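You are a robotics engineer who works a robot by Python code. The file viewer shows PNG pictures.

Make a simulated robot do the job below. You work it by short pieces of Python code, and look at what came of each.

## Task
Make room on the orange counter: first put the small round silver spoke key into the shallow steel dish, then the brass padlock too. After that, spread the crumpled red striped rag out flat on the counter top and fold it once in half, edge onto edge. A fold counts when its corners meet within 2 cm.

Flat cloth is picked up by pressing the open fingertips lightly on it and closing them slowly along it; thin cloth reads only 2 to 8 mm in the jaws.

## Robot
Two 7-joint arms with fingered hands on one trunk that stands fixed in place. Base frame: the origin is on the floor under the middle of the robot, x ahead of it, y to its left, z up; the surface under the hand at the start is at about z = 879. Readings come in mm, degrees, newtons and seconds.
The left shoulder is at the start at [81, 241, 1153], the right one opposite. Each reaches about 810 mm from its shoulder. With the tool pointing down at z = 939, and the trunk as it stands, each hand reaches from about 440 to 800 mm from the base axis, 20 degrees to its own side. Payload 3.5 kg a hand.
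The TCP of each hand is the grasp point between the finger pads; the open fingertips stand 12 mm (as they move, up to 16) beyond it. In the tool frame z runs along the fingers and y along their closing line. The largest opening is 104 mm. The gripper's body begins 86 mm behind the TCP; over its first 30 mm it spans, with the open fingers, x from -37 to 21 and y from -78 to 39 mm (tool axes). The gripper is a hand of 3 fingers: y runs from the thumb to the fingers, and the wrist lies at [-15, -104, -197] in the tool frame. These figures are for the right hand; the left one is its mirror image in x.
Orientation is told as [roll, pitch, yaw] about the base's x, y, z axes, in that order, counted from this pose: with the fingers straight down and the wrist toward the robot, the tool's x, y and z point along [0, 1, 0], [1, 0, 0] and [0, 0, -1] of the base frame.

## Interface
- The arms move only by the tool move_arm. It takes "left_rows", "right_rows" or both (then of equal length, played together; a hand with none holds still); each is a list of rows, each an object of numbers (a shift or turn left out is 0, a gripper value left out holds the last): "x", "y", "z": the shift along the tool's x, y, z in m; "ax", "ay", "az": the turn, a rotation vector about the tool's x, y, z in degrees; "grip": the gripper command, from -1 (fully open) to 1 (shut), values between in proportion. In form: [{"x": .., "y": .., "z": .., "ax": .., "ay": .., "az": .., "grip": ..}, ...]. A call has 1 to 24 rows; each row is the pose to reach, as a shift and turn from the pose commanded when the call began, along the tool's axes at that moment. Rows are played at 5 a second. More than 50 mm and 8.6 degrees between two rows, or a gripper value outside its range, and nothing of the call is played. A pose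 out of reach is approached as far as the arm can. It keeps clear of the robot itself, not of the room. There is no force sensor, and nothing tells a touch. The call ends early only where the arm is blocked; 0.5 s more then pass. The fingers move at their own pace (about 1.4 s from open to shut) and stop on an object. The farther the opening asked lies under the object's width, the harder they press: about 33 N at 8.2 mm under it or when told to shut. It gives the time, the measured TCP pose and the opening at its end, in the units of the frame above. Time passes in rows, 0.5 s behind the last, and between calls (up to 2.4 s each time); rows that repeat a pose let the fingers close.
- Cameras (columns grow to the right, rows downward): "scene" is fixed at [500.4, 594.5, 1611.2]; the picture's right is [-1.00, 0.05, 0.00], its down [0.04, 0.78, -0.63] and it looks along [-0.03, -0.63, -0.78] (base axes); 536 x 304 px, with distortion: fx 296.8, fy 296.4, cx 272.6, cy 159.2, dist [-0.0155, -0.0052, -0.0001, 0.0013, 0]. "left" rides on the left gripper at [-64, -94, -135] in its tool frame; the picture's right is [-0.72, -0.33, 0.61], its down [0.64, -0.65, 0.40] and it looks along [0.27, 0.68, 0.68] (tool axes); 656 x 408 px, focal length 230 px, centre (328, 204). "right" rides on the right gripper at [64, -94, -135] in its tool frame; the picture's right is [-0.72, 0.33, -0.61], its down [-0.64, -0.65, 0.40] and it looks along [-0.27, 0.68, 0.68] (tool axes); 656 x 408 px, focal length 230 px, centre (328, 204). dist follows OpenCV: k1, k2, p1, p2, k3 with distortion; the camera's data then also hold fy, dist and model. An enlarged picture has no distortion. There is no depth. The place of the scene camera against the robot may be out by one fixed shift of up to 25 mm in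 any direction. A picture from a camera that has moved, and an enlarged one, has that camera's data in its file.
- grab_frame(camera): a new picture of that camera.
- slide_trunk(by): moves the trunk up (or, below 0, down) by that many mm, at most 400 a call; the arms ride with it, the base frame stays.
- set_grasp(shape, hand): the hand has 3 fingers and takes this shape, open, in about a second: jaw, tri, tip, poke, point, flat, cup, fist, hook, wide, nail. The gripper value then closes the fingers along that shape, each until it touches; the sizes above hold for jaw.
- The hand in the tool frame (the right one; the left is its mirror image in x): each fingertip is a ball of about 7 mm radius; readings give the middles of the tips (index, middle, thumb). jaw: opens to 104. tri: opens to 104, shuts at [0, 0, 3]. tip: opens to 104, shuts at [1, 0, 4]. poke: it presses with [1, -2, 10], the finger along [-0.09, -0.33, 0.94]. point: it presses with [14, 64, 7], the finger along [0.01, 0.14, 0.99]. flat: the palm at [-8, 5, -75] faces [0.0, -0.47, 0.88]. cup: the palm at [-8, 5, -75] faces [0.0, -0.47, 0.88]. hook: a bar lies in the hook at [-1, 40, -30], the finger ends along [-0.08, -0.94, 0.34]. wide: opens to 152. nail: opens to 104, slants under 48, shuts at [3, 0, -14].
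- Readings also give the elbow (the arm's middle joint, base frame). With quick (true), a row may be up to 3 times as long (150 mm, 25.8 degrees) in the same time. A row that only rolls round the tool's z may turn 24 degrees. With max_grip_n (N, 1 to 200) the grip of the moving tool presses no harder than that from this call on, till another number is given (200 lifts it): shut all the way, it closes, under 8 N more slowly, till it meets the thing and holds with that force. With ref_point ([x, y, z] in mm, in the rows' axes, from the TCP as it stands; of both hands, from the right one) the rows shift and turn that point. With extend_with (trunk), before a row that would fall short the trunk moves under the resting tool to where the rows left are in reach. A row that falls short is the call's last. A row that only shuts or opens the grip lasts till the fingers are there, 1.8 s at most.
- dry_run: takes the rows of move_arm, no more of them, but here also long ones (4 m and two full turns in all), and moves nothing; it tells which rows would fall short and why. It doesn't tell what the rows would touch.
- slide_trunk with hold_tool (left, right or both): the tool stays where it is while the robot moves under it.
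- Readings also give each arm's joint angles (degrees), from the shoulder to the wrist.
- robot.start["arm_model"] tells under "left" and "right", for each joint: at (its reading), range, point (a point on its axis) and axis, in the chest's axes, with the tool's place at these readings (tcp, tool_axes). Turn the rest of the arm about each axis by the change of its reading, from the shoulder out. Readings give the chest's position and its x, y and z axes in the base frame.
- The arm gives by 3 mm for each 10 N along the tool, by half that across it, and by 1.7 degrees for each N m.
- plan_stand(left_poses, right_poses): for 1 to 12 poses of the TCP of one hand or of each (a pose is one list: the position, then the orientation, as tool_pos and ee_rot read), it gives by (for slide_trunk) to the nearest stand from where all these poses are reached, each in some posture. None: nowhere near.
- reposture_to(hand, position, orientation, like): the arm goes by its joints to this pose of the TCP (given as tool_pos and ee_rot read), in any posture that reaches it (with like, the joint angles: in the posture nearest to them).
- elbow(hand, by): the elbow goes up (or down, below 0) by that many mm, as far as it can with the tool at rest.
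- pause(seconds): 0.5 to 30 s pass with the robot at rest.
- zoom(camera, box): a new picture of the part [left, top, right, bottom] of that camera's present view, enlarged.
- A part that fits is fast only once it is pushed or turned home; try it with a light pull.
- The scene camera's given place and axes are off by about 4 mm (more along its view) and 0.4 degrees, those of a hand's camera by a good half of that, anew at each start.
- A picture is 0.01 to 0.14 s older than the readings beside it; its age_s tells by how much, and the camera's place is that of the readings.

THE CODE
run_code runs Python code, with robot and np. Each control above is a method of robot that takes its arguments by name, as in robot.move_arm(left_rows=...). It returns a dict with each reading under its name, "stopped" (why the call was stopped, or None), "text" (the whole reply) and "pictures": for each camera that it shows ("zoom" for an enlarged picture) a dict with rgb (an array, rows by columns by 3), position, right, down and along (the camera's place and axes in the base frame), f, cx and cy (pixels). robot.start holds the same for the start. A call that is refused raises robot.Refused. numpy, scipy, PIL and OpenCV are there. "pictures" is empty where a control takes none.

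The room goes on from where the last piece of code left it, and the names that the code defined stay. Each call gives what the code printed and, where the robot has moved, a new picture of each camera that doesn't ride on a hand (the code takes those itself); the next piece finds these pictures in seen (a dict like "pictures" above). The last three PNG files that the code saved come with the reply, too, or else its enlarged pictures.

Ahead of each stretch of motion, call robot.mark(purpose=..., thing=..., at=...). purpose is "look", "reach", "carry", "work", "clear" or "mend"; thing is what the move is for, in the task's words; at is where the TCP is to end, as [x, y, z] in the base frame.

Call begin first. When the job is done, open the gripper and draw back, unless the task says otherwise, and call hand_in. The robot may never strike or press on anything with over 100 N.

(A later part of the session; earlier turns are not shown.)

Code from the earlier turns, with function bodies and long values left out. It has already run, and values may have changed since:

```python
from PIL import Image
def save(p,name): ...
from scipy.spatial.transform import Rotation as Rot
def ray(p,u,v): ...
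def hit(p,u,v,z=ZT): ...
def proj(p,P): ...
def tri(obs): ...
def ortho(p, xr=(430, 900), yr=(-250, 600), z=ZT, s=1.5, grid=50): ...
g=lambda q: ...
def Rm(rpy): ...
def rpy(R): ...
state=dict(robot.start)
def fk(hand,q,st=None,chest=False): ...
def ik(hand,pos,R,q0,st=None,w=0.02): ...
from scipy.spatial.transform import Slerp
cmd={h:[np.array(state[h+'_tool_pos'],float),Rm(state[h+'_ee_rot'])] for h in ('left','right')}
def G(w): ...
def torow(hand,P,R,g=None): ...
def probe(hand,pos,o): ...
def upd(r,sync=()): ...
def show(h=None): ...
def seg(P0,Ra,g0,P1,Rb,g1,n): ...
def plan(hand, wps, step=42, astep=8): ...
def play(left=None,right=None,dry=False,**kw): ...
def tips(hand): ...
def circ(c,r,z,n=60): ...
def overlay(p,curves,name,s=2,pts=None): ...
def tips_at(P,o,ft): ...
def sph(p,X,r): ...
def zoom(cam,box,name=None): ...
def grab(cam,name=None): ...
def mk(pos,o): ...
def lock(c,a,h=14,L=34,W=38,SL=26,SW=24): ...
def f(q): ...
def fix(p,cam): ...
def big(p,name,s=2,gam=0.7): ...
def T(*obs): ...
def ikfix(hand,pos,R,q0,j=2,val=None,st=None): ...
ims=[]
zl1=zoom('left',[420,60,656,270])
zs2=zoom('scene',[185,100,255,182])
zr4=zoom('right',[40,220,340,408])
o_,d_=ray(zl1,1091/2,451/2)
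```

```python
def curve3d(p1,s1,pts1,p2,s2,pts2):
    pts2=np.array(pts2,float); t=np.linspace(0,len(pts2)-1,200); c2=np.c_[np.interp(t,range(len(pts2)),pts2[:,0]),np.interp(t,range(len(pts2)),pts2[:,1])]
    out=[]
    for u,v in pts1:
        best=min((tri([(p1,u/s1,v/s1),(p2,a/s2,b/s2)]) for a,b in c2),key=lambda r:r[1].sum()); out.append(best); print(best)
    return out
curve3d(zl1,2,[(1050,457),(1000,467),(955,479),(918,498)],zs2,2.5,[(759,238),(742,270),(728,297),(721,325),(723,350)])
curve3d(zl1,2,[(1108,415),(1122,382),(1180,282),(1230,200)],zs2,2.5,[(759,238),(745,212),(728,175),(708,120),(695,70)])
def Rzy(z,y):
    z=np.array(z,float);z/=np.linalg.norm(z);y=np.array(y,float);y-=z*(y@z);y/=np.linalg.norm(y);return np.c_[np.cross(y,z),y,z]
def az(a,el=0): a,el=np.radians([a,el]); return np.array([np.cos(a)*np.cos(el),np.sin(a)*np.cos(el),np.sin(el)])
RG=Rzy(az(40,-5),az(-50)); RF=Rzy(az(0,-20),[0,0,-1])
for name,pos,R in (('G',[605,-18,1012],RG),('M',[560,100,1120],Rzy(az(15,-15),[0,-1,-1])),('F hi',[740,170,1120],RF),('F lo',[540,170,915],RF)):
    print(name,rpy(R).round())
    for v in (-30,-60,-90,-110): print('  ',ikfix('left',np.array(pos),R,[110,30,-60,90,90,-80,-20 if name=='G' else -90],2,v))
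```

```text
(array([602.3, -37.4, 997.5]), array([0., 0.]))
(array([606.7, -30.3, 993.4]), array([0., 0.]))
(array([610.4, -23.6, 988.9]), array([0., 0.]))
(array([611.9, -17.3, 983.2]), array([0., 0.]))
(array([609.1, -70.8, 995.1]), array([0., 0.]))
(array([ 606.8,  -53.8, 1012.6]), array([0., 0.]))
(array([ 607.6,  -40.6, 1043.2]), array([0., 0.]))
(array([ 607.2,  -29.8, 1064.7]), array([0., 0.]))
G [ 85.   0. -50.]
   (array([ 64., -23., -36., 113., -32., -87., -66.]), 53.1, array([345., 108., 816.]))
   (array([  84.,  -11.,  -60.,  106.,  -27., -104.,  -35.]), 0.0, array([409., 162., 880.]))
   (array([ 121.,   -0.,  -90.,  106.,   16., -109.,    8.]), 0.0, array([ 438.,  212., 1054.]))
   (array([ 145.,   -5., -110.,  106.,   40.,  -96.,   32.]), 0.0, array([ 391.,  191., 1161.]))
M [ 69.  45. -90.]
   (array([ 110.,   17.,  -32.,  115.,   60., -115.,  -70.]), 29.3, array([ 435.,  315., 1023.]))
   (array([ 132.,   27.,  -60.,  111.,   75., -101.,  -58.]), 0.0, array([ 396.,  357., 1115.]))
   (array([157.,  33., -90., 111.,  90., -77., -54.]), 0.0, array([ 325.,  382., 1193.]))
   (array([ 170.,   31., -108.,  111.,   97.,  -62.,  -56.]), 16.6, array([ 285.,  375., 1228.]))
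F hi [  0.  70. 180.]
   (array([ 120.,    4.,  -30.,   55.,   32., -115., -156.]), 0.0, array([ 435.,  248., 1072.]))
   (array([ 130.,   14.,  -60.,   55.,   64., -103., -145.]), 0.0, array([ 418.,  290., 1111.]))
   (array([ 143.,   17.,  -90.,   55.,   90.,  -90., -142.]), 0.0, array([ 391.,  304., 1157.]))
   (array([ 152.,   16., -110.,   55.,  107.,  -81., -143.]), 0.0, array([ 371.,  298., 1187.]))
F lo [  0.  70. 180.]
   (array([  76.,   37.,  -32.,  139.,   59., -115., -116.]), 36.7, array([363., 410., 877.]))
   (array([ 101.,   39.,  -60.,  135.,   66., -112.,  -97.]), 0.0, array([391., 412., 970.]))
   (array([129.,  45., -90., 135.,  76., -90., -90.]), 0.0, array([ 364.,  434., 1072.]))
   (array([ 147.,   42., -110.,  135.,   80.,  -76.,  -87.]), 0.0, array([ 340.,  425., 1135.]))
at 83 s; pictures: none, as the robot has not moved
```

```python
RG=Rzy(az(32,-20),az(-58)); pinD=np.array([613,-22,1010.]); TG=pinD-3*RG[:,2]; preG=TG-45*RG[:,2]
Rl=cmd['left'][1]; S=Slerp([0,1],Rot.from_matrix([Rl,RG]))
pL=plan('left',[([570,170,1030],S(0.35).as_matrix(),60),([550,70,1035],S(0.75).as_matrix(),52),([555,-10,1032],S(0.95).as_matrix(),50),(preG,RG,50,2)])
print(len(pL),preG)
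r=play(left=pL+plan('left',[(TG,RG,50)])[-1:],dry=True)
q=state['left_joint angles']
for P,R,g in pL[::2]:
    q,e1,e2=ik('left',P,R,q); print(P.round(),q,e1,fk('left',q)[2][5].round(),'knuckle',(P+R@[0,55,-50]).round(),'tip',(P+R@[0,35,8]).round(),'thumb',(P+R@[0,-35,8]).round())
```

```text
17 [ 574.74858217  -45.90213867 1026.41696688]
DRY 18 every row is in reach
left fingertips at the last pose, as now bent (base frame): [[635.0, -59.0, 1004.0], [640.0, -56.0, 1020.0], [591.0, 14.0, 1010.0]]
[ 603.  220. 1022.] [132.4  61.6 -83.4 102.2  98.3 -65.3  51.8] 0.0 [ 495.  335. 1180.] knuckle [ 657.  242. 1068.] tip [ 638.  215. 1017.] thumb [ 569.  218. 1013.]
[ 590.  200. 1025.] [135.9  58.6 -84.1 108.   91.4 -68.4  51. ] 0.0 [ 473.  292. 1192.] knuckle [ 640.  208. 1080.] tip [ 625.  192. 1022.] thumb [ 556.  202. 1013.]
[ 577.  180. 1028.] [139.3  54.9 -85.  113.5  85.2 -71.9  50. ] 0.0 [ 448.  250. 1198.] knuckle [ 620.  173. 1088.] tip [ 611.  170. 1028.] thumb [ 545.  188. 1013.]
[ 567.  153. 1031.] [142.5  48.8 -86.6 118.   78.8 -75.6  49. ] 0.0 [ 424.  200. 1197.] knuckle [ 602.  130. 1092.] tip [ 600.  140. 1032.] thumb [ 538.  167. 1015.]
[ 560.  120. 1032.] [145.5  40.4 -89.  121.   72.2 -79.4  47.6] 0.0 [ 401.  146. 1188.] knuckle [ 585.   81. 1091.] tip [ 592.  103. 1034.] thumb [ 535.  140. 1017.]
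[ 553.   87. 1034.] [148.4  31.3 -91.8 122.7  66.5 -82.9  45.1] 0.0 [ 378.   95. 1173.] knuckle [ 567.   34. 1085.] tip [ 583.   67. 1036.] thumb [ 532.  112. 1020.]
[ 552.   43. 1034.] [150.7  20.1 -95.3 121.3  60.9 -85.5  41.6] 0.0 [ 361.   41. 1151.] knuckle [ 555.  -20. 1072.] tip [ 580.   21. 1034.] thumb [ 534.   73. 1024.]
[ 555.  -10. 1032.] [152.3   7.4 -99.2 116.1  55.8 -86.5  36.3] 0.0 [ 351.  -17. 1124.] knuckle [ 548.  -80. 1055.] tip [ 581.  -35. 1030.] thumb [ 541.   23. 1027.]
[ 575.  -46. 1026.] [ 151.     0.2 -102.1  108.2   52.6  -84.1   32.3] 0.0 [ 367.  -53. 1108.] knuckle [ 564. -117. 1044.] tip [ 600.  -72. 1024.] thumb [ 563.  -12. 1024.]
at 86 s; pictures: scene
```

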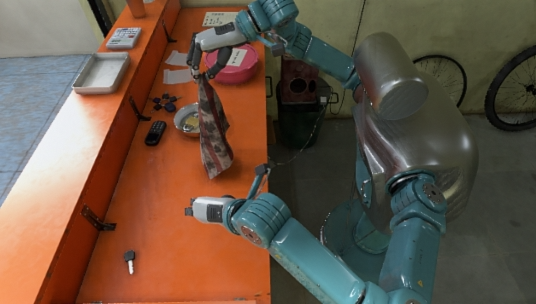

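```python
robot.mark(purpose='reach',thing='red striped rag',at=[float(v) for v in TG])
pL=plan('left',[([565,170,1030],S(0.35).as_matrix(),60),([542,70,1035],S(0.75).as_matrix(),52),([547,-12,1032],S(0.95).as_matrix(),50),(preG,RG,50,2)])
r=play(left=pL); show('right')
zl1=zoom('left',[220,90,480,350]); zs2=zoom('scene',[190,100,260,170])
overlay(zl1,[],'a.png',pts=[pinD,[599,-42,1000.5],[607,-24,1073]]); overlay(zs2,[],'b.png',pts=[pinD,[599,-42,1000.5],[607,-24,1073]])
```

```text
left [574.5, -47.0, 1026.3] [69.8, 0.2, -57.9] w 49.8 q [147.6, 0.5, -100.6, 108.1, 50.6, -86.2, 30.9] elb [383.3, 216.5, 1181.6]
stopped None t 89.6 chest [122.0, 0.6, 1008.5] [0.9417, -0.0001, -0.3366]
right [635.7, 11.7, 1203.6] [-0.3, -26.0, 12.0] w 0.0 q [136.4, 5.0, -57.1, 71.2, -127.2, 92.6, -133.8] elb [402.8, -243.5, 1154.5]
stopped None t 89.6 chest [122.0, 0.6, 1008.5] [0.9417, -0.0001, -0.3366]
at 90 s; pictures: scene, a.png, b.png
```

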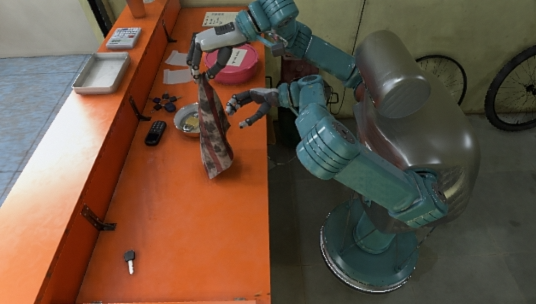

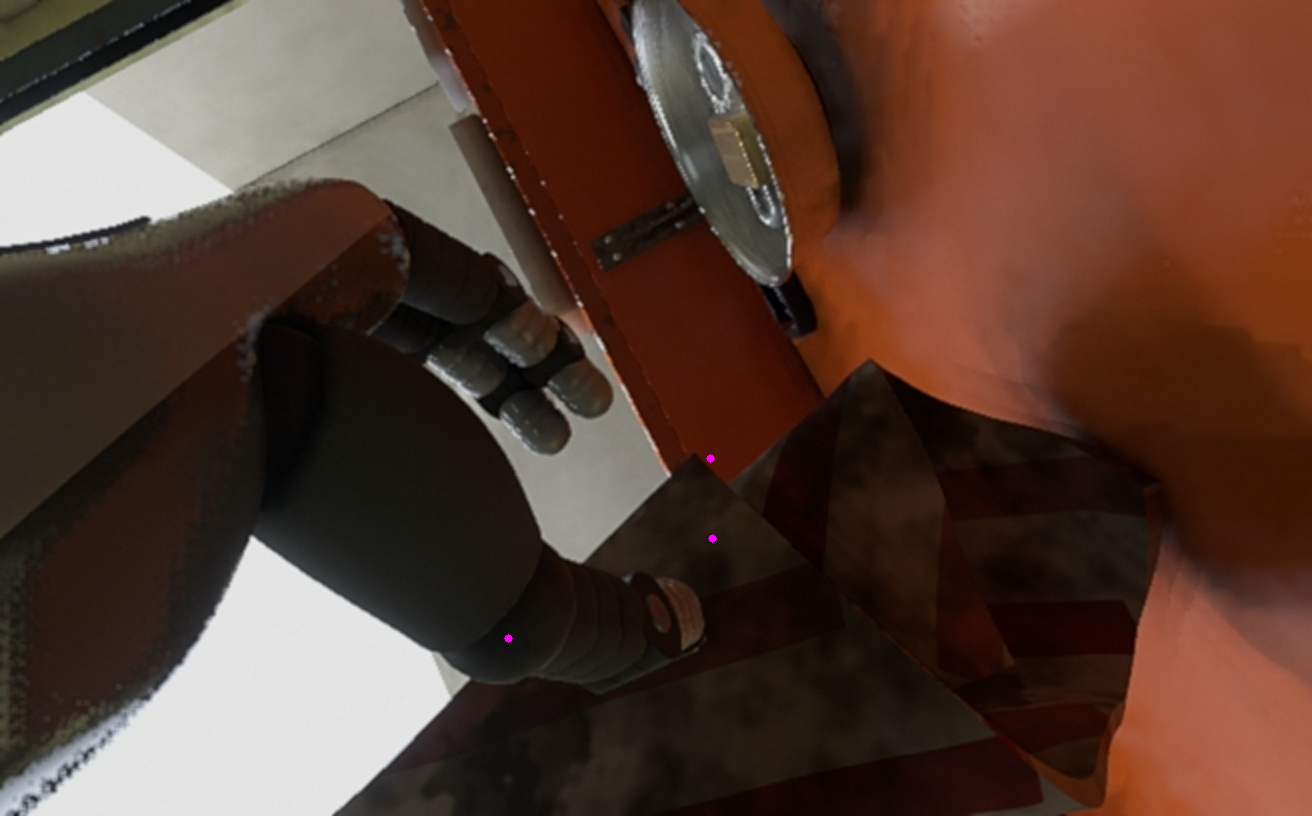

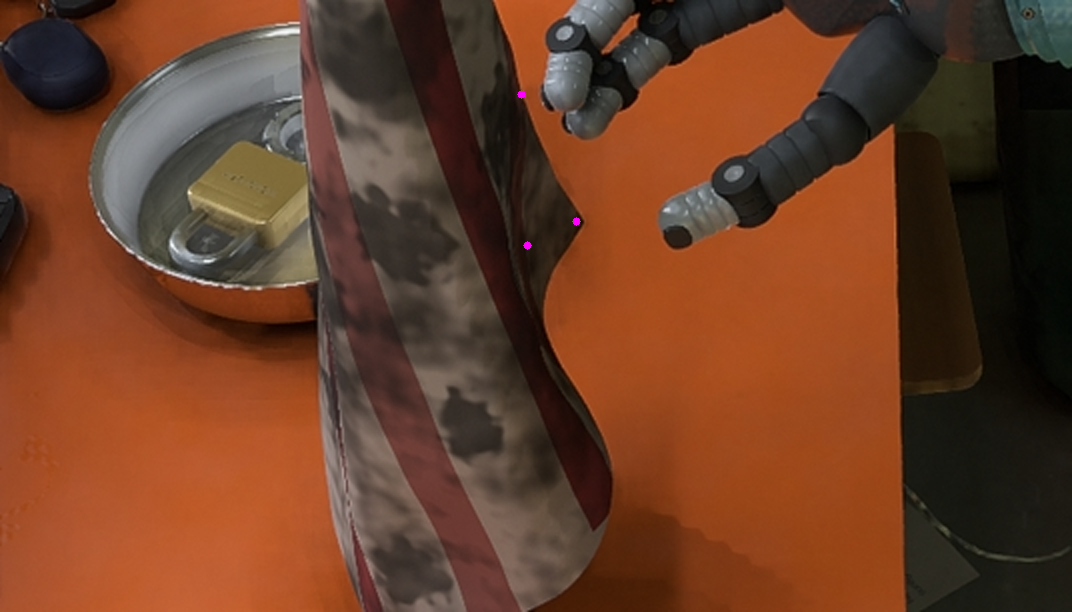

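```python
Dn,e=T((zl1,2,696,455),(zs2,2,584,219)); print(Dn,e)
pinD=Dn+np.array([13,20,9.5]); TG=pinD-3*RG[:,2]; print(TG)
r=play(left=plan('left',[(TG,RG,48,3)]))
zl2=zoom('left',[220,90,480,350]); zs3=zoom('scene',[190,100,260,170]); big(zl2,'a.png',2,0.5); big(zs3,'b.png')
```

```text
[ 596.5  -43.5 1002.5] [1.6 1.6]
[ 607.10928639  -24.99388367 1013.02606043]
left [606.9, -26.7, 1012.5] [70.0, 0.2, -58.0] w 48.7 q [144.7, 4.5, -103.9, 107.9, 46.0, -82.1, 29.6] elb [391.9, 235.5, 1170.5]
stopped None t 93.7 chest [121.8, 0.3, 1008.6] [0.9417, 0.0, -0.3364]
at 94 s; pictures: scene, a.png, b.png
```

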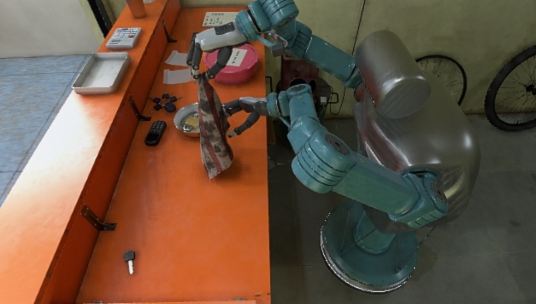

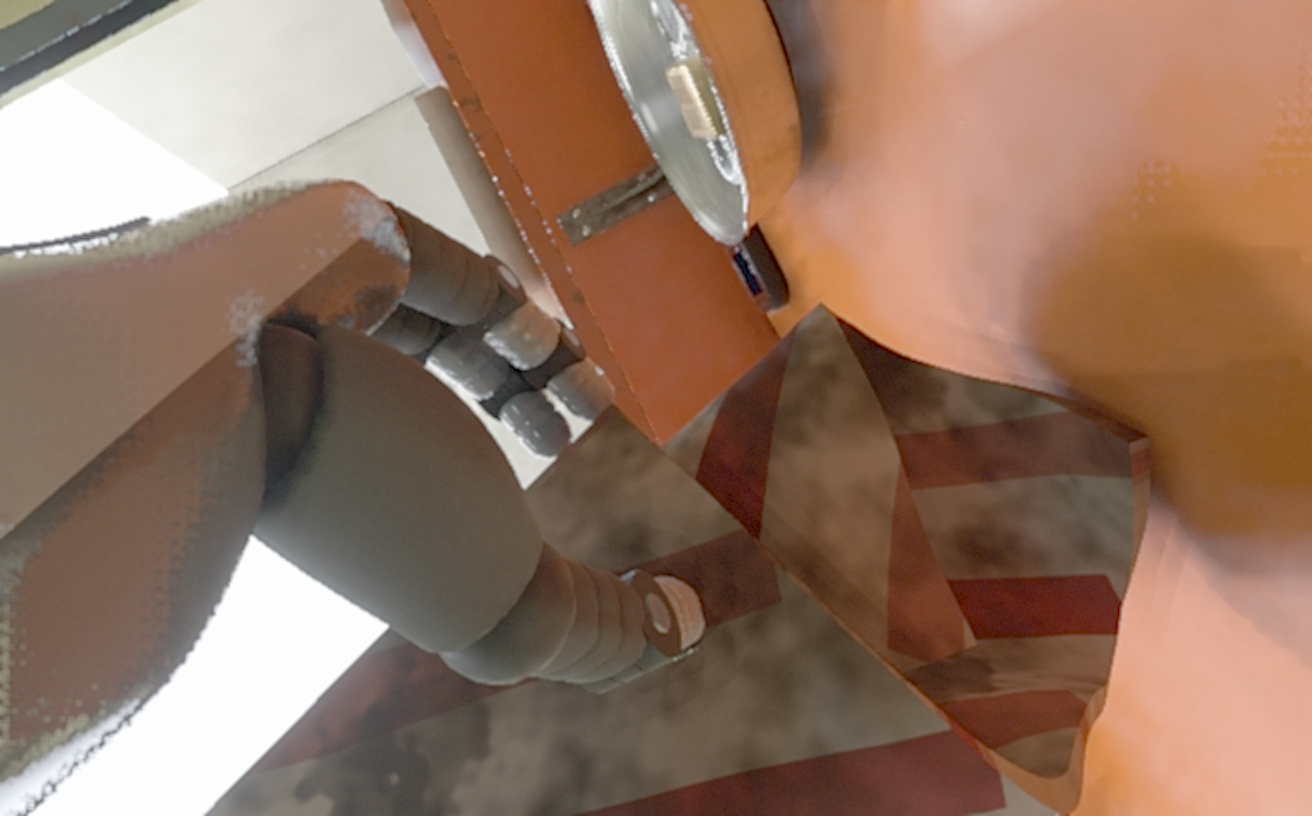

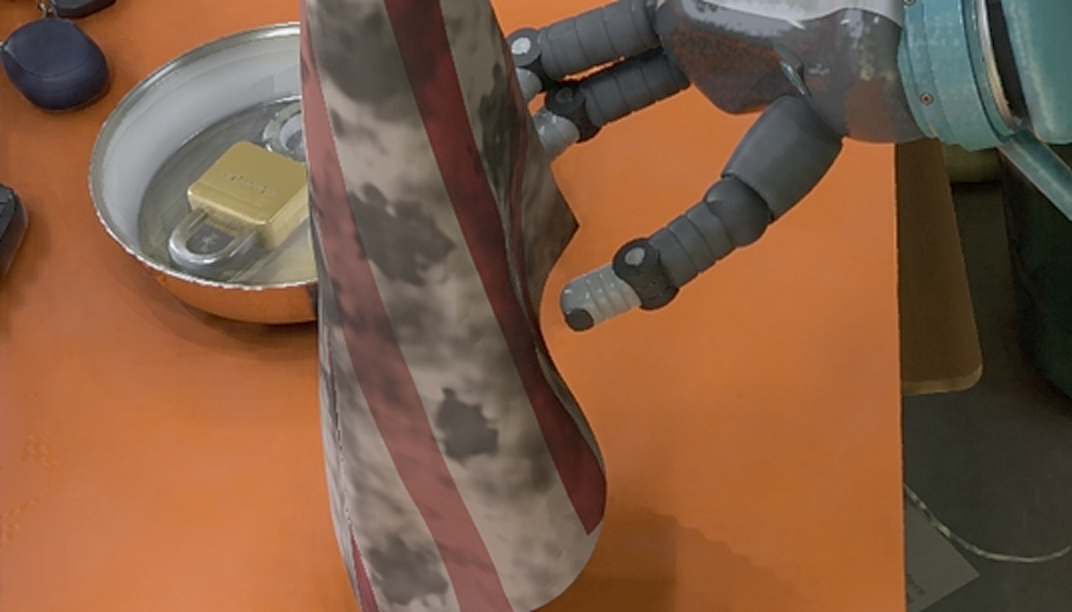

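```python
r=play(left=plan('left',[(TG+2*RG[:,2]+np.array([0,1,0]),None,20,2),(None,None,0,2),(None,None,0,1)]),max_grip_n=200)
print(state['left_fingertips'])
zl2=zoom('left',[220,90,480,350]); zs3=zoom('scene',[190,100,260,170]); big(zl2,'a.png',2,0.5); big(zs3,'b.png')
print('Bprime',T((zl1,2,870,360),(zl2,2,822,306)))
```

```text
left [608.5, -24.4, 1012.0] [70.0, 0.2, -58.0] w 0.0 q [144.6, 4.9, -104.0, 107.9, 45.8, -81.9, 29.4] elb [392.4, 236.4, 1171.0]
stopped None t 98.6 chest [122.0, 0.4, 1008.5] [0.9416, 0.0, -0.3366]
[[-6.3, 4.9, 4.9], [10.7, 3.6, 4.5], [-0.2, -8.7, 6.0]]
Bprime (array([680.4, -46.7, 923.6]), array([0.5, 0.5]))
at 99 s; pictures: scene, a.png, b.png
```

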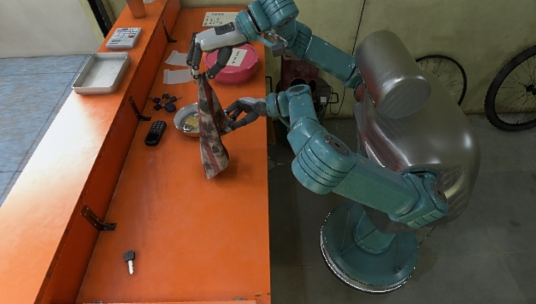

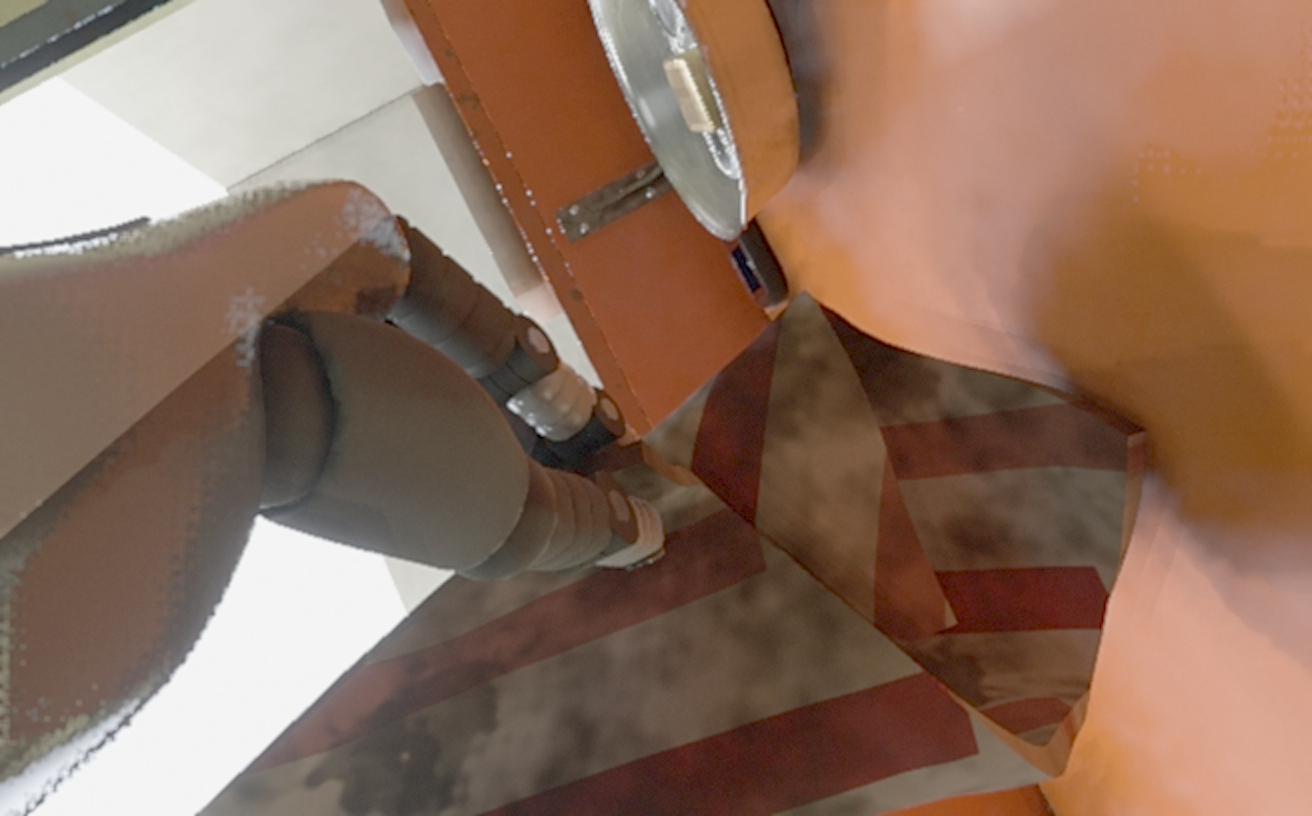

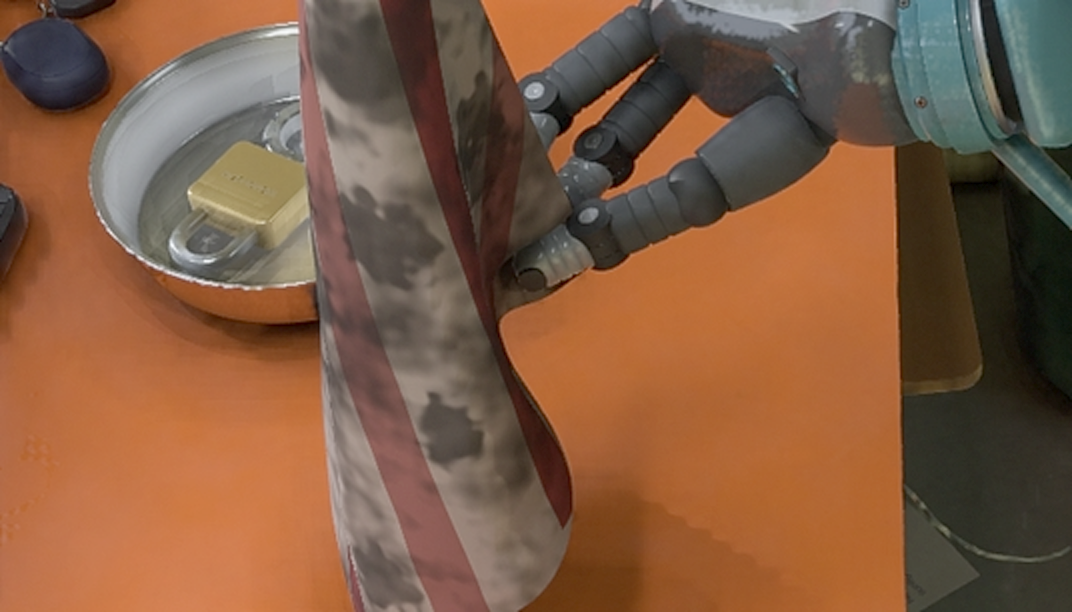

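```python
from scipy.interpolate import CubicSpline,PchipInterpolator
def spl(ts,vals,t): return PchipInterpolator(ts,np.array(vals,float))(t)
N=18; t=np.arange(1,N+1)/N; te=0.5*t+0.5*(3*t**2-2*t**3)
A0=cmd['right'][0]; rel0=cmd['left'][0]-A0; print(rel0,np.linalg.norm(rel0))
Ap=spl([0,0.5,1],[A0,[690,5,1190],[735,-15,1150]],te)
rel=spl([0,0.25,0.5,0.75,1],[rel0,[-85,15,-165],[-95,95,-125],[-55,165,-60],[0,188,0]],te)
RF=Rzy(az(0,-12),[0,0,-1])
SL=Slerp([0,1],Rot.from_matrix([cmd['left'][1],RF])); SR=Slerp([0,1],Rot.from_matrix([cmd['right'][1],Rm([0,-30,8])]))
pR=[(Ap[i],SR(te[i]).as_matrix(),1.) for i in range(N)]
pL=[(Ap[i]+rel[i],SL(t[i]).as_matrix(),1.) for i in range(N)]
print(np.linalg.norm(rel,axis=1).round(), np.degrees(Rot.from_matrix(cmd['left'][1].T@RF).magnitude()))
r=play(left=pL,right=pR,dry=True)
q=state['left_joint angles']
for P,R,g in pL[1::4]:
    q,e1,e2=ik('left',P,R,q); print(P.round(),q,e1,fk('left',q)[2][5].round())
```

```text
[ -26.29690454  -32.99796122 -192.65797986] 197.2244656110383
[195. 194. 192. 190. 187. 184. 182. 182. 184. 184. 183. 184. 184. 184.
 186. 187. 188. 188.] 102.73309263085584
DRY 18 every row is in reach
left fingertips at the last pose, as now bent (base frame): [[740.0, 179.0, 1146.0], [740.0, 161.0, 1147.0], [742.0, 172.0, 1157.0]]
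right fingertips at the last pose, as now bent (base frame): [[745.0, -8.0, 1149.0], [741.0, -24.0, 1148.0], [731.0, -14.0, 1144.0]]
[ 594.  -12. 1018.] [ 147.8    8.1 -103.8  112.5   50.5  -78.8   19.2] 0.0 [ 389.  -13. 1107.]
[ 581.   35. 1040.] [ 153.7   19.2 -103.4  119.1   62.4  -71.2   -8.9] 0.0 [ 383.   41. 1143.]
[ 607.  121. 1077.] [ 156.    34.9 -102.9  115.7   78.   -67.   -53.6] 0.0 [ 417.  126. 1197.]
[ 680.  169. 1126.] [ 152.6   33.2 -100.7   90.7   90.5  -72.1 -101.3] 0.0 [ 501.  167. 1259.]
[ 735.  173. 1150.] [ 149.9   21.4 -100.8   64.9   94.1  -79.6 -136.8] 0.0 [ 564.  158. 1293.]
at 101 s; pictures: scene
```

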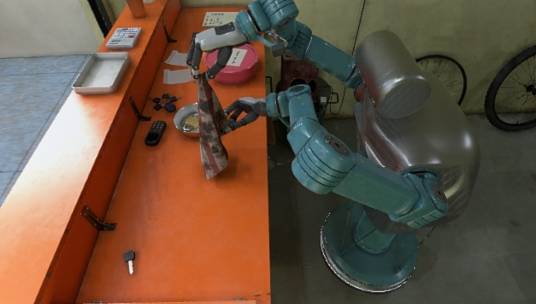

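```python
robot.mark(purpose='work',thing='red striped rag',at=[735,173,1150])
r=play(left=pL,right=pR); print(state['left_fingertips'],state['right_fingertips'])
pl=grab('left'); pr=grab('right'); zs3=zoom('scene',[100,60,260,230]); big(pl,'a.png'); big(pr,'b.png'); big(zs3,'c.png',2.5)
```

```text
left [735.4, 171.6, 1149.6] [-0.4, 77.7, 179.7] w 0.0 q [148.6, 21.1, -97.7, 63.9, 91.9, -81.6, -137.2] elb [368.5, 323.1, 1177.0]
stopped None t 104.8 chest [123.1, 0.2, 1004.6] [0.9404, -0.0001, -0.3401]
right [735.4, -13.1, 1149.4] [-0.2, -29.8, 8.1] w 0.0 q [129.2, 6.2, -63.1, 63.2, -134.7, 77.5, -135.7] elb [423.4, -248.3, 1112.1]
stopped None t 104.8 chest [123.1, 0.2, 1004.6] [0.9404, -0.0001, -0.3401]
[[-7.0, 3.7, 4.2], [10.7, 0.6, 2.2], [-2.0, -7.3, 3.8]] [[4.7, 8.9, 5.4], [-11.4, 3.1, 2.5], [0.7, -5.7, 1.3]]
at 105 s; pictures: scene, a.png, b.png, c.png
```

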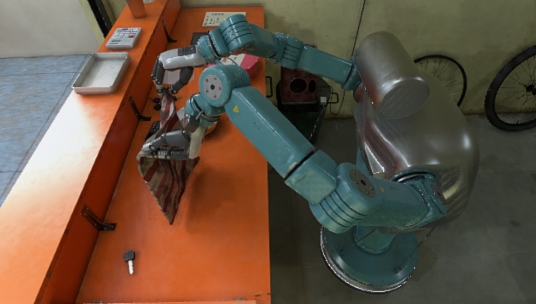

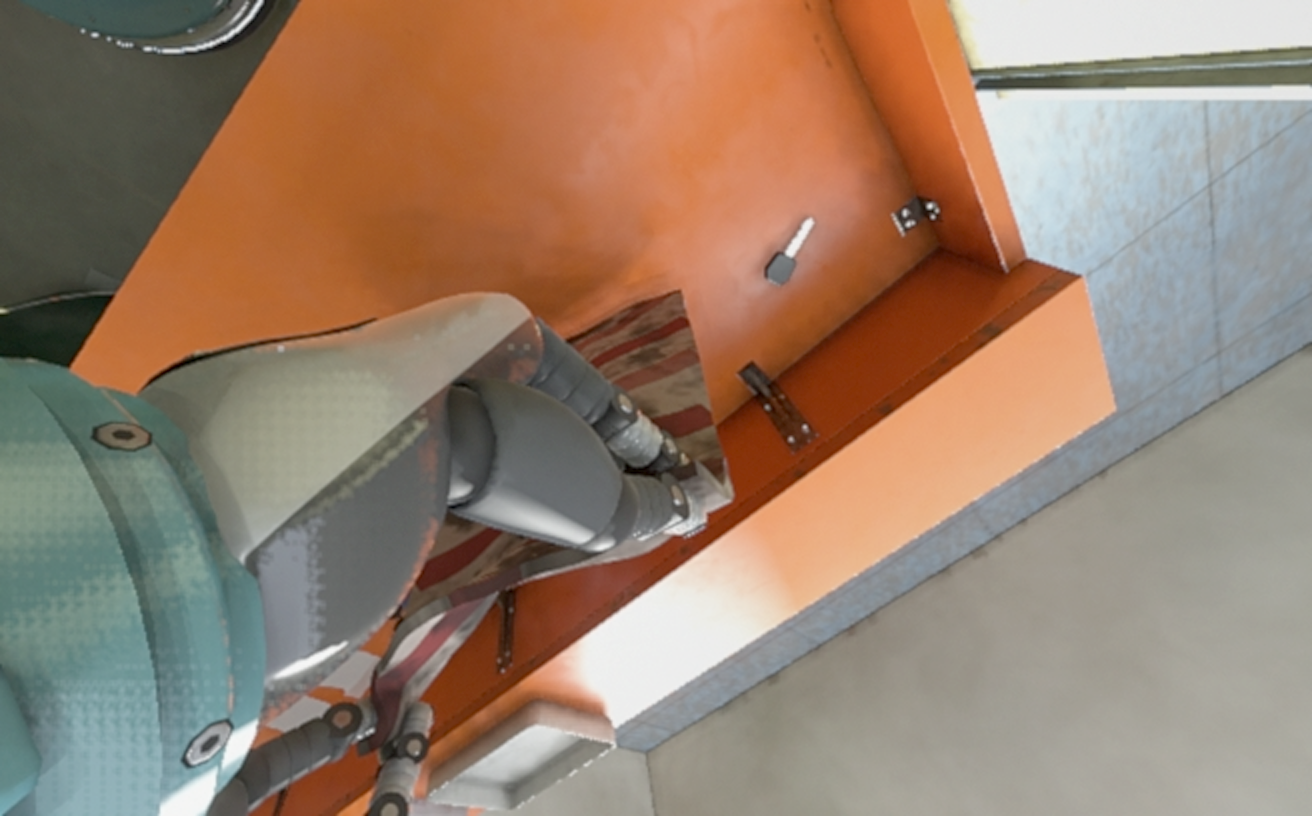

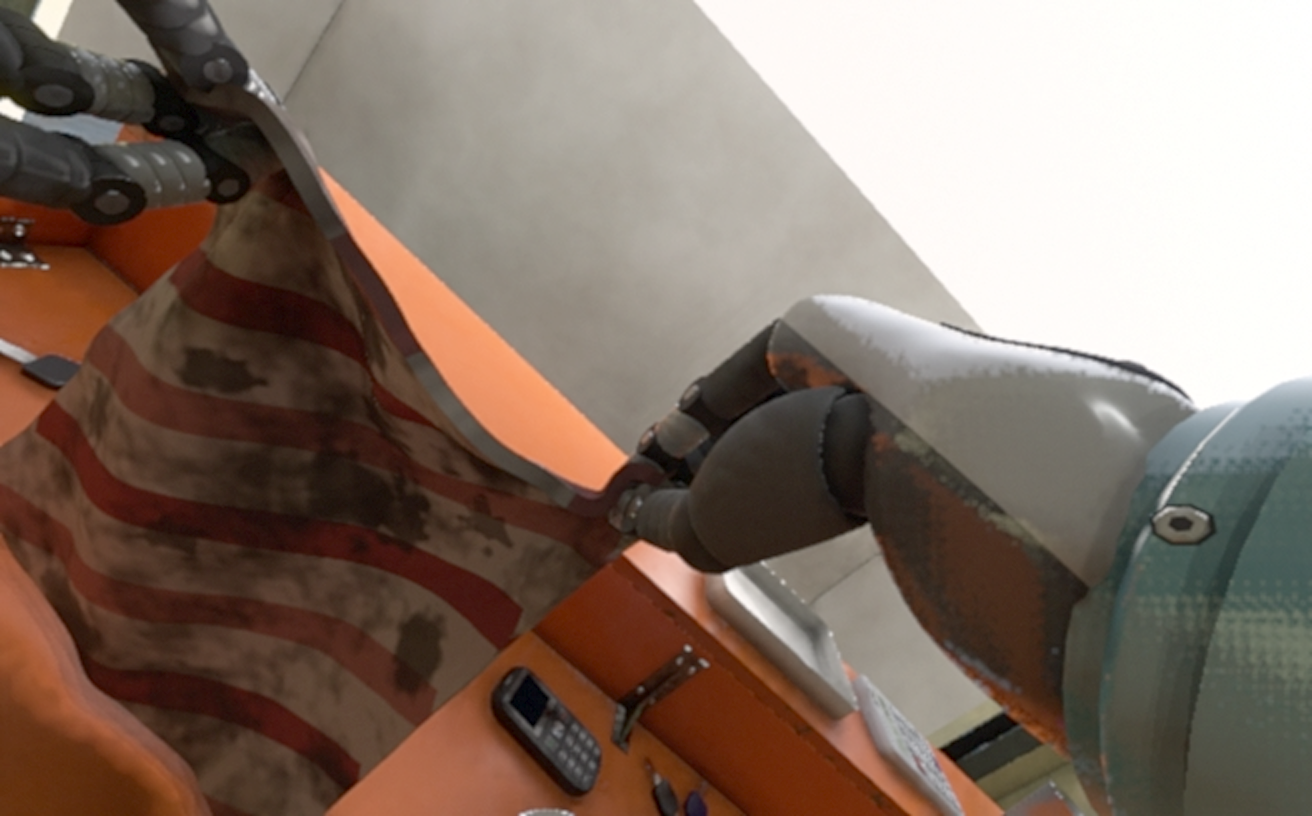

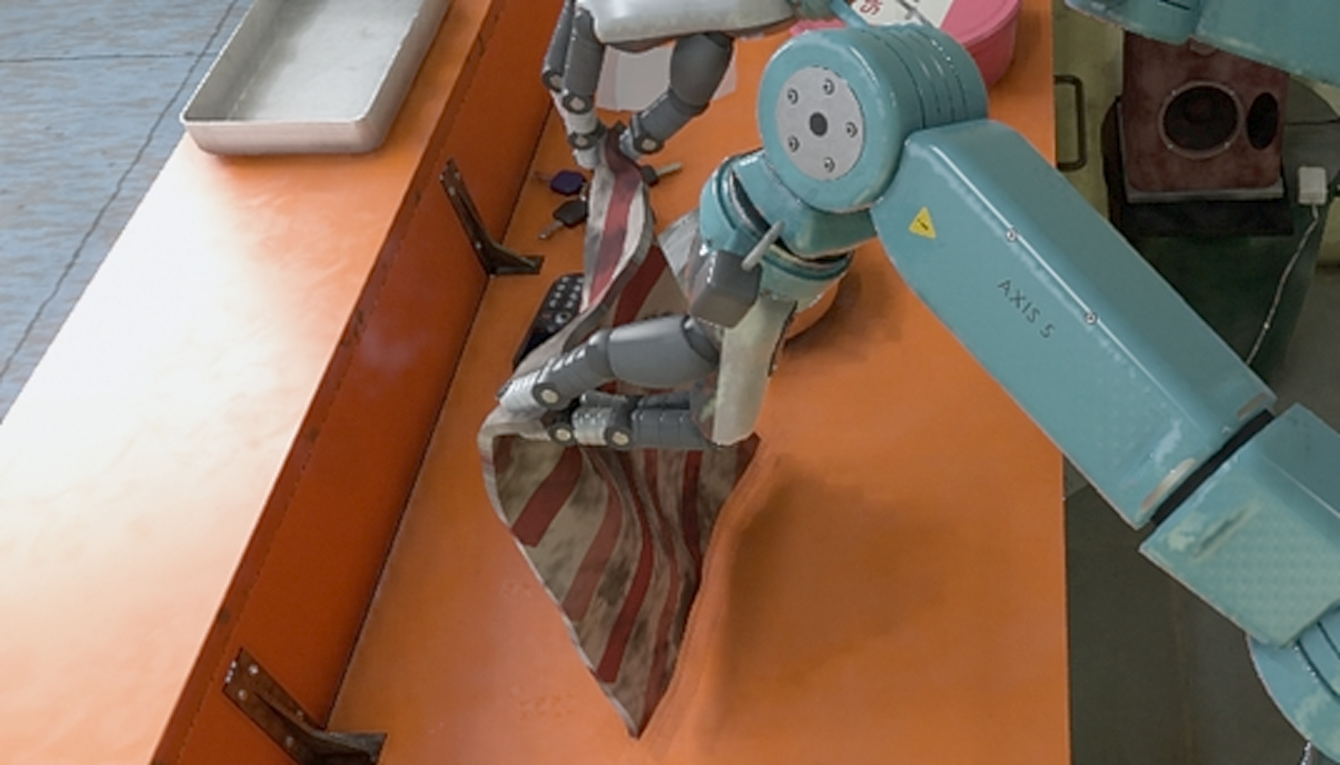

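```python
pl=grab('left'); pr=grab('right'); zs3=zoom('scene',[130,120,230,230]); zr5=zoom('right',[0,250,260,408]); zl5=zoom('left',[260,110,400,290])
big(zl5,'a.png',2,0.6); big(zr5,'b.png',2,0.6); big(zs3,'c.png',2.5)
```

```text
at 109 s; pictures: a.png, b.png, c.png
```

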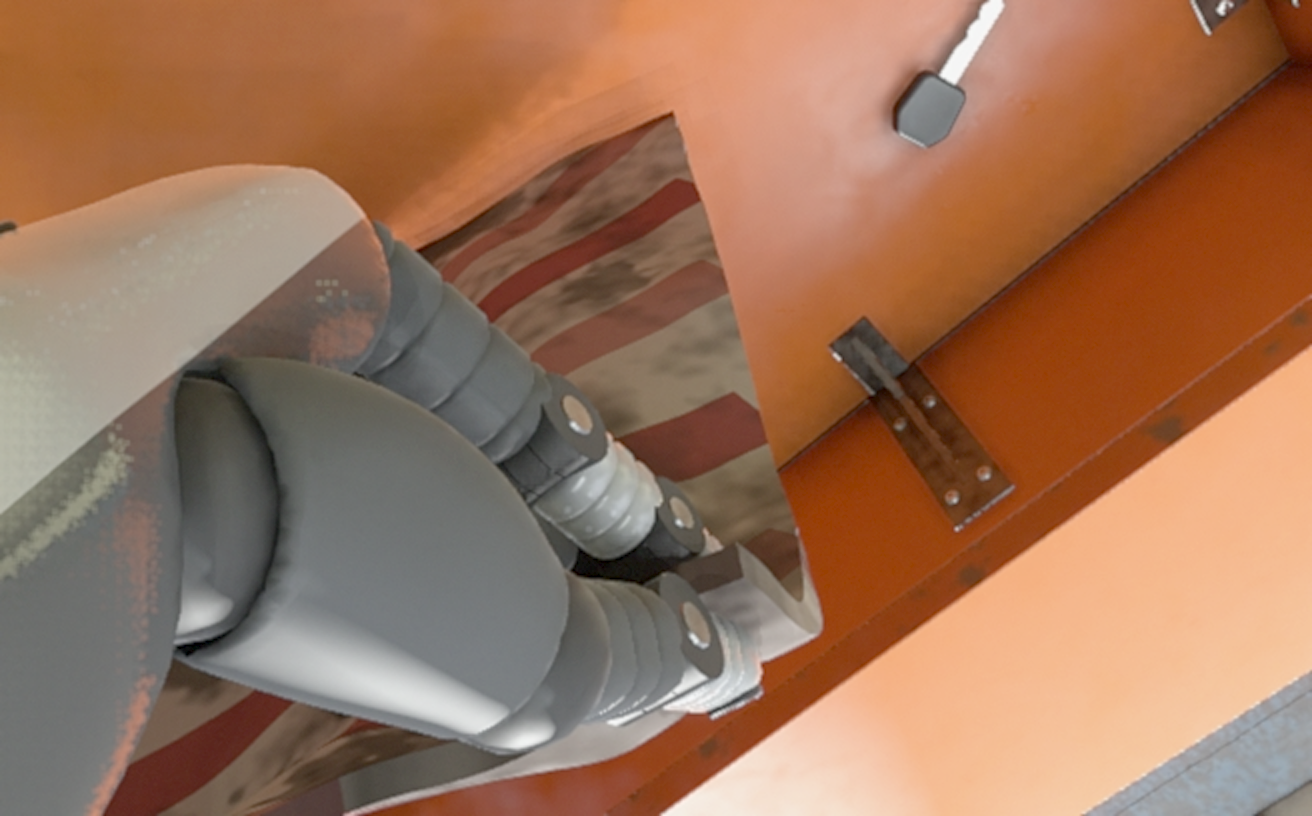

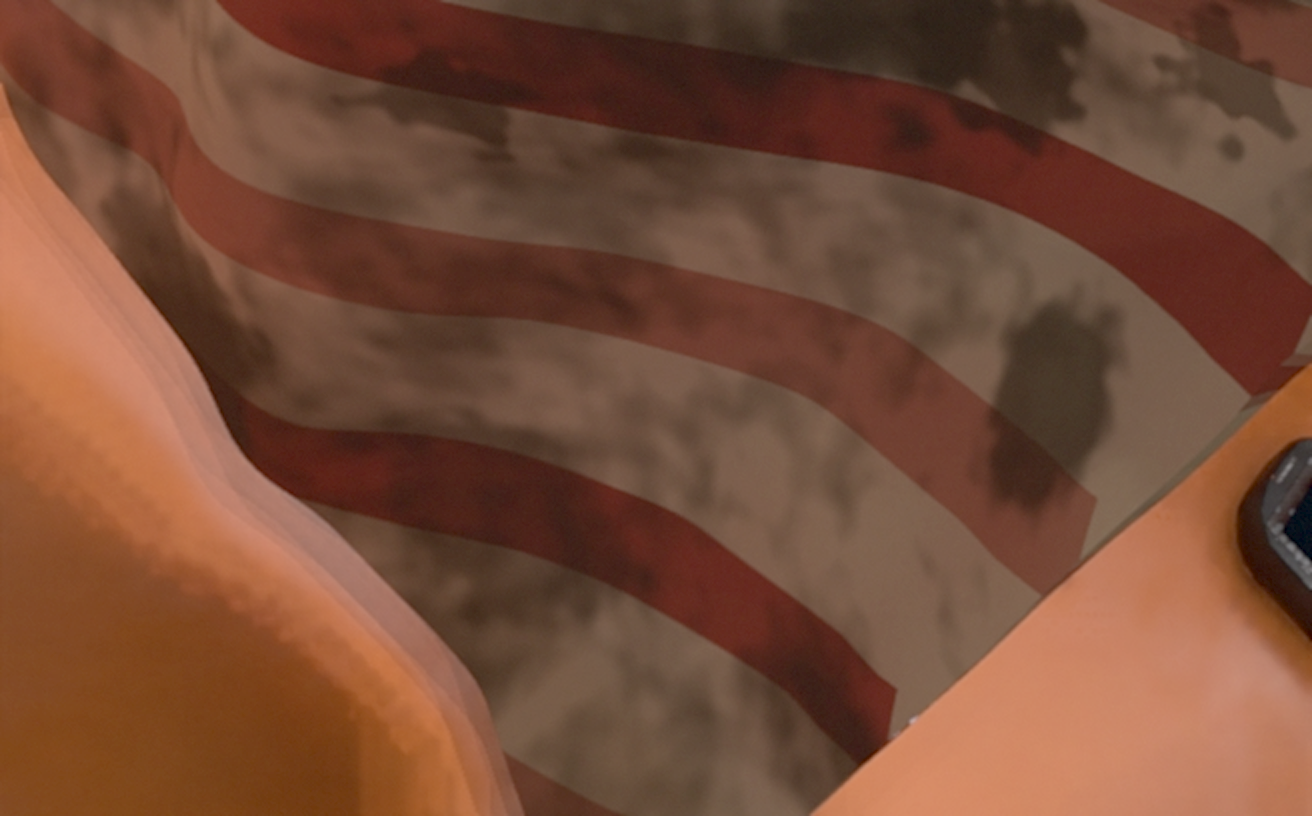

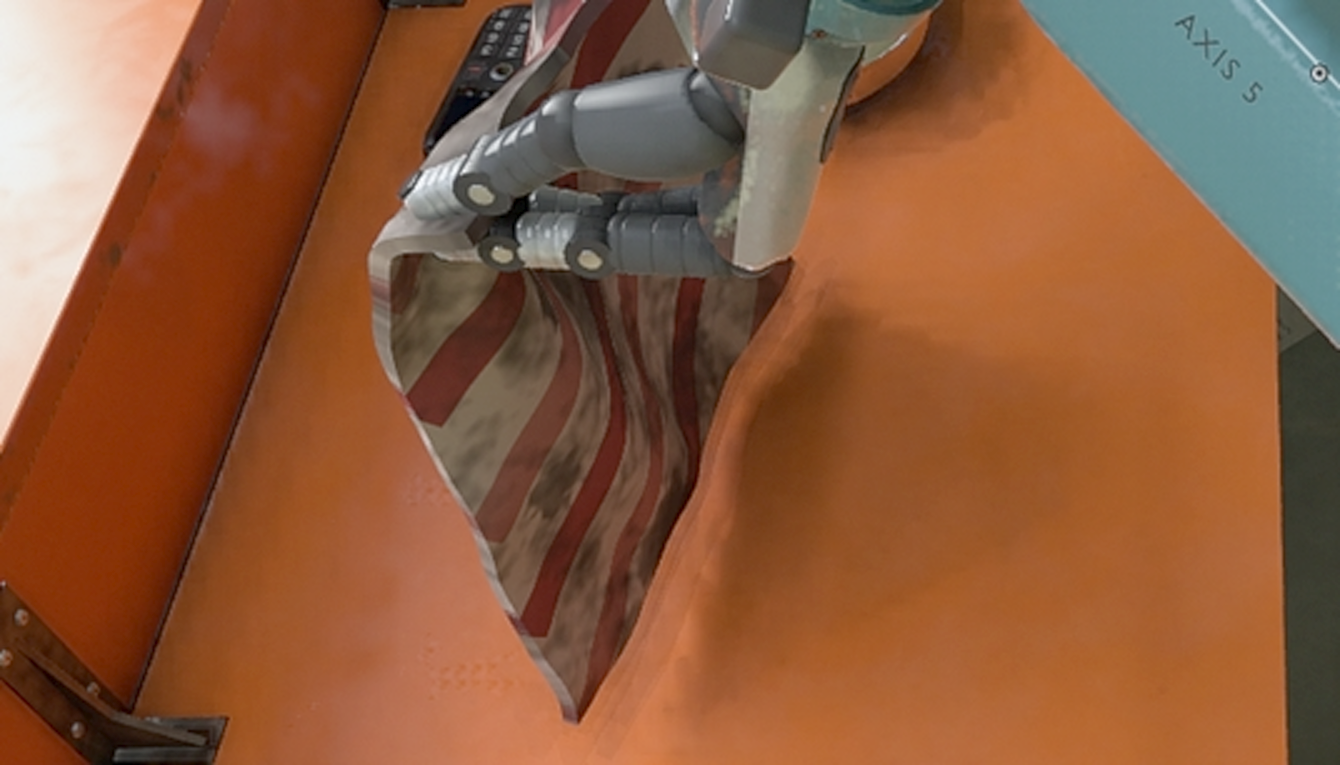

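```python
print('C',T((zl5,2,673,113),(zs3,2.5,577,722)))
print('dark2 end',T((zl5,2,678,179),(zs3,2.5,546,636)),'darkA end',T((zl5,2,731,393),(zs3,2.5,441,426)))
for z in (879,890,900,910): print(hit(zs3,792/2.5,260/2.5,z).round())
curve3d(zr5,2,[(505,755),(465,665),(330,520),(245,455),(190,350),(30,150)],zs3,2.5,[(792,260),(752,335),(715,410),(695,490),(655,580),(620,660),(577,722)])
show()
```

```text
C (array([766.6, 214.2, 903.4]), array([2., 2.]))
dark2 end (array([766.4, 203.5, 949.8]), array([1.8, 1.8])) darkA end (array([ 771.2,  186.4, 1058.4]), array([1.1, 1.1]))
[715. -27. 879.]
[712. -18. 890.]
[709. -10. 900.]
[706.  -1. 910.]
(array([715.1,  28.3, 909.9]), array([0., 0.]))
(array([730.5,  45.7, 890.3]), array([0., 0.]))
(array([712.2,  74.8, 941.1]), array([0., 0.]))
(array([696.1,  83.3, 976.3]), array([0., 0.]))
(array([705.4, 102.6, 969. ]), array([0., 0.]))
(array([699.8, 129.8, 994.4]), array([0., 0.]))
left [735.4, 171.6, 1149.6] [-0.4, 77.7, 179.7] w 0.0 q [148.6, 21.1, -97.7, 63.9, 91.9, -81.6, -137.2] elb [368.5, 323.1, 1177.0]
right [735.4, -13.1, 1149.4] [-0.2, -29.8, 8.1] w 0.0 q [129.2, 6.2, -63.1, 63.2, -134.7, 77.5, -135.7] elb [423.4, -248.3, 1112.1]
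stopped None t 104.8 chest [123.1, 0.2, 1004.6] [0.9404, -0.0001, -0.3401]
at 109 s; pictures: none, as the robot has not moved
```

```python
def hity(p,u,v,y):
    o,d=ray(p,u,v); return o+d*(y-o[1])/d[1]
Pl=np.array(state['left_tool_pos']);Rl=Rm(state['left_ee_rot'])
for nm,u,v,y in (('DIP',502,252,186),('PIP',592,258,188),('thumbDIP',481,196,181),('knuckle',750,262,188)):
    X=hity(zs3,u/2.5,v/2.5,y); print(nm,(X-Pl).round(),(Rl.T@(X-Pl)).round())
RFe=Rzy(az(0,-28),[0,0,-1])
# phase 1: out to the landing place
pR=plan('right',[([775,-28,1150],[0,-38,8],None,2),([808,-35,1138],[0,-45,8],None,2),([812,-35,1127],[0,-45,8],None,1)])
pL=plan('left',[([758,162,1150],RF,None,2),([776,156,1138],RF,None,2),([778,156,1127],RF,None,1)])
n=14; th=np.arange(1,n+1)/n; th=0.7*th+0.3*(3*th**2-2*th**3)
ss=np.linspace(0,np.pi/2,400); cx=np.sin(ss)**(2/1.55); cz=np.cos(ss)**(2/1.55); L_=np.r_[0,np.cumsum(np.hypot(np.diff(cx),np.diff(cz)))]; L_/=L_[-1]
fx=np.interp(th,L_,cx); fz=np.interp(th,L_,cz)
SR=Slerp([0,1],Rot.from_matrix([pR[-1][1],Rm([0,-28,14])])); SL=Slerp([0,1],Rot.from_matrix([RF,RFe]))
R1,L1=pR[-1][0],pL[-1][0]; R2=np.array([532,-27,905.]); L2=np.array([535,166,915.])
for i in range(n):
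    pR.append((np.array([R1[0]+(R2[0]-R1[0])*fx[i],R1[1]+(R2[1]-R1[1])*th[i],R2[2]+(R1[2]-R2[2])*fz[i]]),SR(th[i]).as_matrix(),1.))
    pL.append((np.array([L1[0]+(L2[0]-L1[0])*fx[i],L1[1]+(L2[1]-L1[1])*th[i],L2[2]+(L1[2]-L2[2])*fz[i]]),SL(th[i]).as_matrix(),1.))
for a,b in zip(pL,pR): print(a[0].round(),b[0].round(),np.linalg.norm(a[0]-b[0]).round())
r=play(left=pL,right=pR,dry=True)
```

```text
DIP [-10.  14.  -7.] [-14.   9.  -8.]
PIP [-36.  16.  -9.] [-16.  17. -33.]
thumbDIP [-9.  9. 12.] [ -9. -10. -12.]
knuckle [-81.  16. -14.] [-17.  31. -76.]
[ 746.  168. 1150.] [ 755.  -22. 1150.] 189.0
[ 758.  162. 1150.] [ 775.  -28. 1150.] 191.0
[ 767.  159. 1144.] [ 792.  -32. 1144.] 192.0
[ 776.  156. 1138.] [ 808.  -35. 1138.] 194.0
[ 778.  156. 1127.] [ 812.  -35. 1127.] 194.0
[ 759.  157. 1124.] [ 790.  -35. 1124.] 194.0
[ 737.  157. 1118.] [ 765.  -34. 1118.] 193.0
[ 714.  158. 1109.] [ 739.  -34. 1109.] 193.0
[ 691.  159. 1098.] [ 711.  -33. 1097.] 193.0
[ 667.  159. 1084.] [ 684.  -32. 1082.] 192.0
[ 644.  160. 1068.] [ 658.  -32. 1065.] 192.0
[ 623.  161. 1051.] [ 633.  -31. 1047.] 192.0
[ 602.  162. 1032.] [ 610.  -30. 1027.] 192.0
[ 584.  163. 1012.] [ 589.  -30. 1006.] 192.0
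[568. 163. 991.] [570. -29. 985.] 193.0
[555. 164. 971.] [555. -28. 963.] 193.0
[545. 165. 951.] [544. -28. 942.] 193.0
[538. 165. 932.] [536. -27. 923.] 193.0
[535. 166. 915.] [532. -27. 905.] 193.0
DRY 19 every row is in reach
left fingertips at the last pose, as now bent (base frame): [[537.0, 173.0, 910.0], [538.0, 155.0, 914.0], [543.0, 168.0, 921.0]]
right fingertips at the last pose, as now bent (base frame): [[541.0, -19.0, 904.0], [539.0, -36.0, 903.0], [528.0, -26.0, 900.0]]
at 111 s; pictures: scene
```

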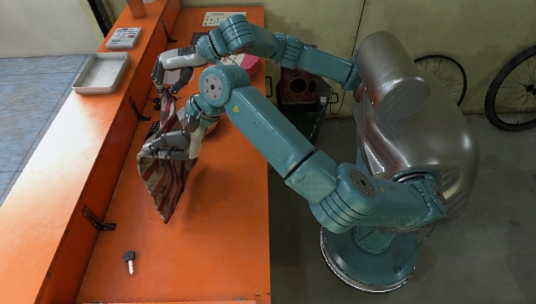

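```python
for i in range(1,5):
    pL[-i]=(pL[-i][0]-np.array([0,0,[0,11,9,6,3][i]]),pL[-i][1],1.)
robot.mark(purpose='work',thing='red striped rag',at=[535,166,904])
r=play(left=pL[:12],right=pR[:12]); print(state['left_fingertips'],state['right_fingertips'])
pl=grab('left'); pr=grab('right'); zs3=zoom('scene',[120,110,270,230]); big(pl,'a.png'); big(pr,'b.png'); big(zs3,'c.png',2.5)
```

```text
left [625.1, 160.5, 1050.2] [0.0, 69.7, 179.9] w 0.0 q [149.0, 34.9, -98.1, 102.2, 94.2, -84.5, -113.4] elb [347.1, 391.0, 1162.1]
stopped None t 114.5 chest [123.5, -0.4, 1006.7] [0.9407, 0.0, -0.3392]
right [631.8, -29.9, 1045.6] [-0.3, -36.7, 11.2] w 0.0 q [120.1, 26.4, -73.1, 114.2, -144.0, 85.5, -107.6] elb [420.0, -351.2, 1059.4]
stopped None t 114.5 chest [123.5, -0.4, 1006.7] [0.9407, 0.0, -0.3392]
[[-6.6, 4.2, 4.5], [10.7, 0.6, 2.2], [-2.0, -7.3, 3.8]] [[7.3, 7.3, 4.4], [-7.9, 3.2, 3.2], [3.3, -5.9, 1.7]]
at 115 s; pictures: scene, a.png, b.png, c.png
```

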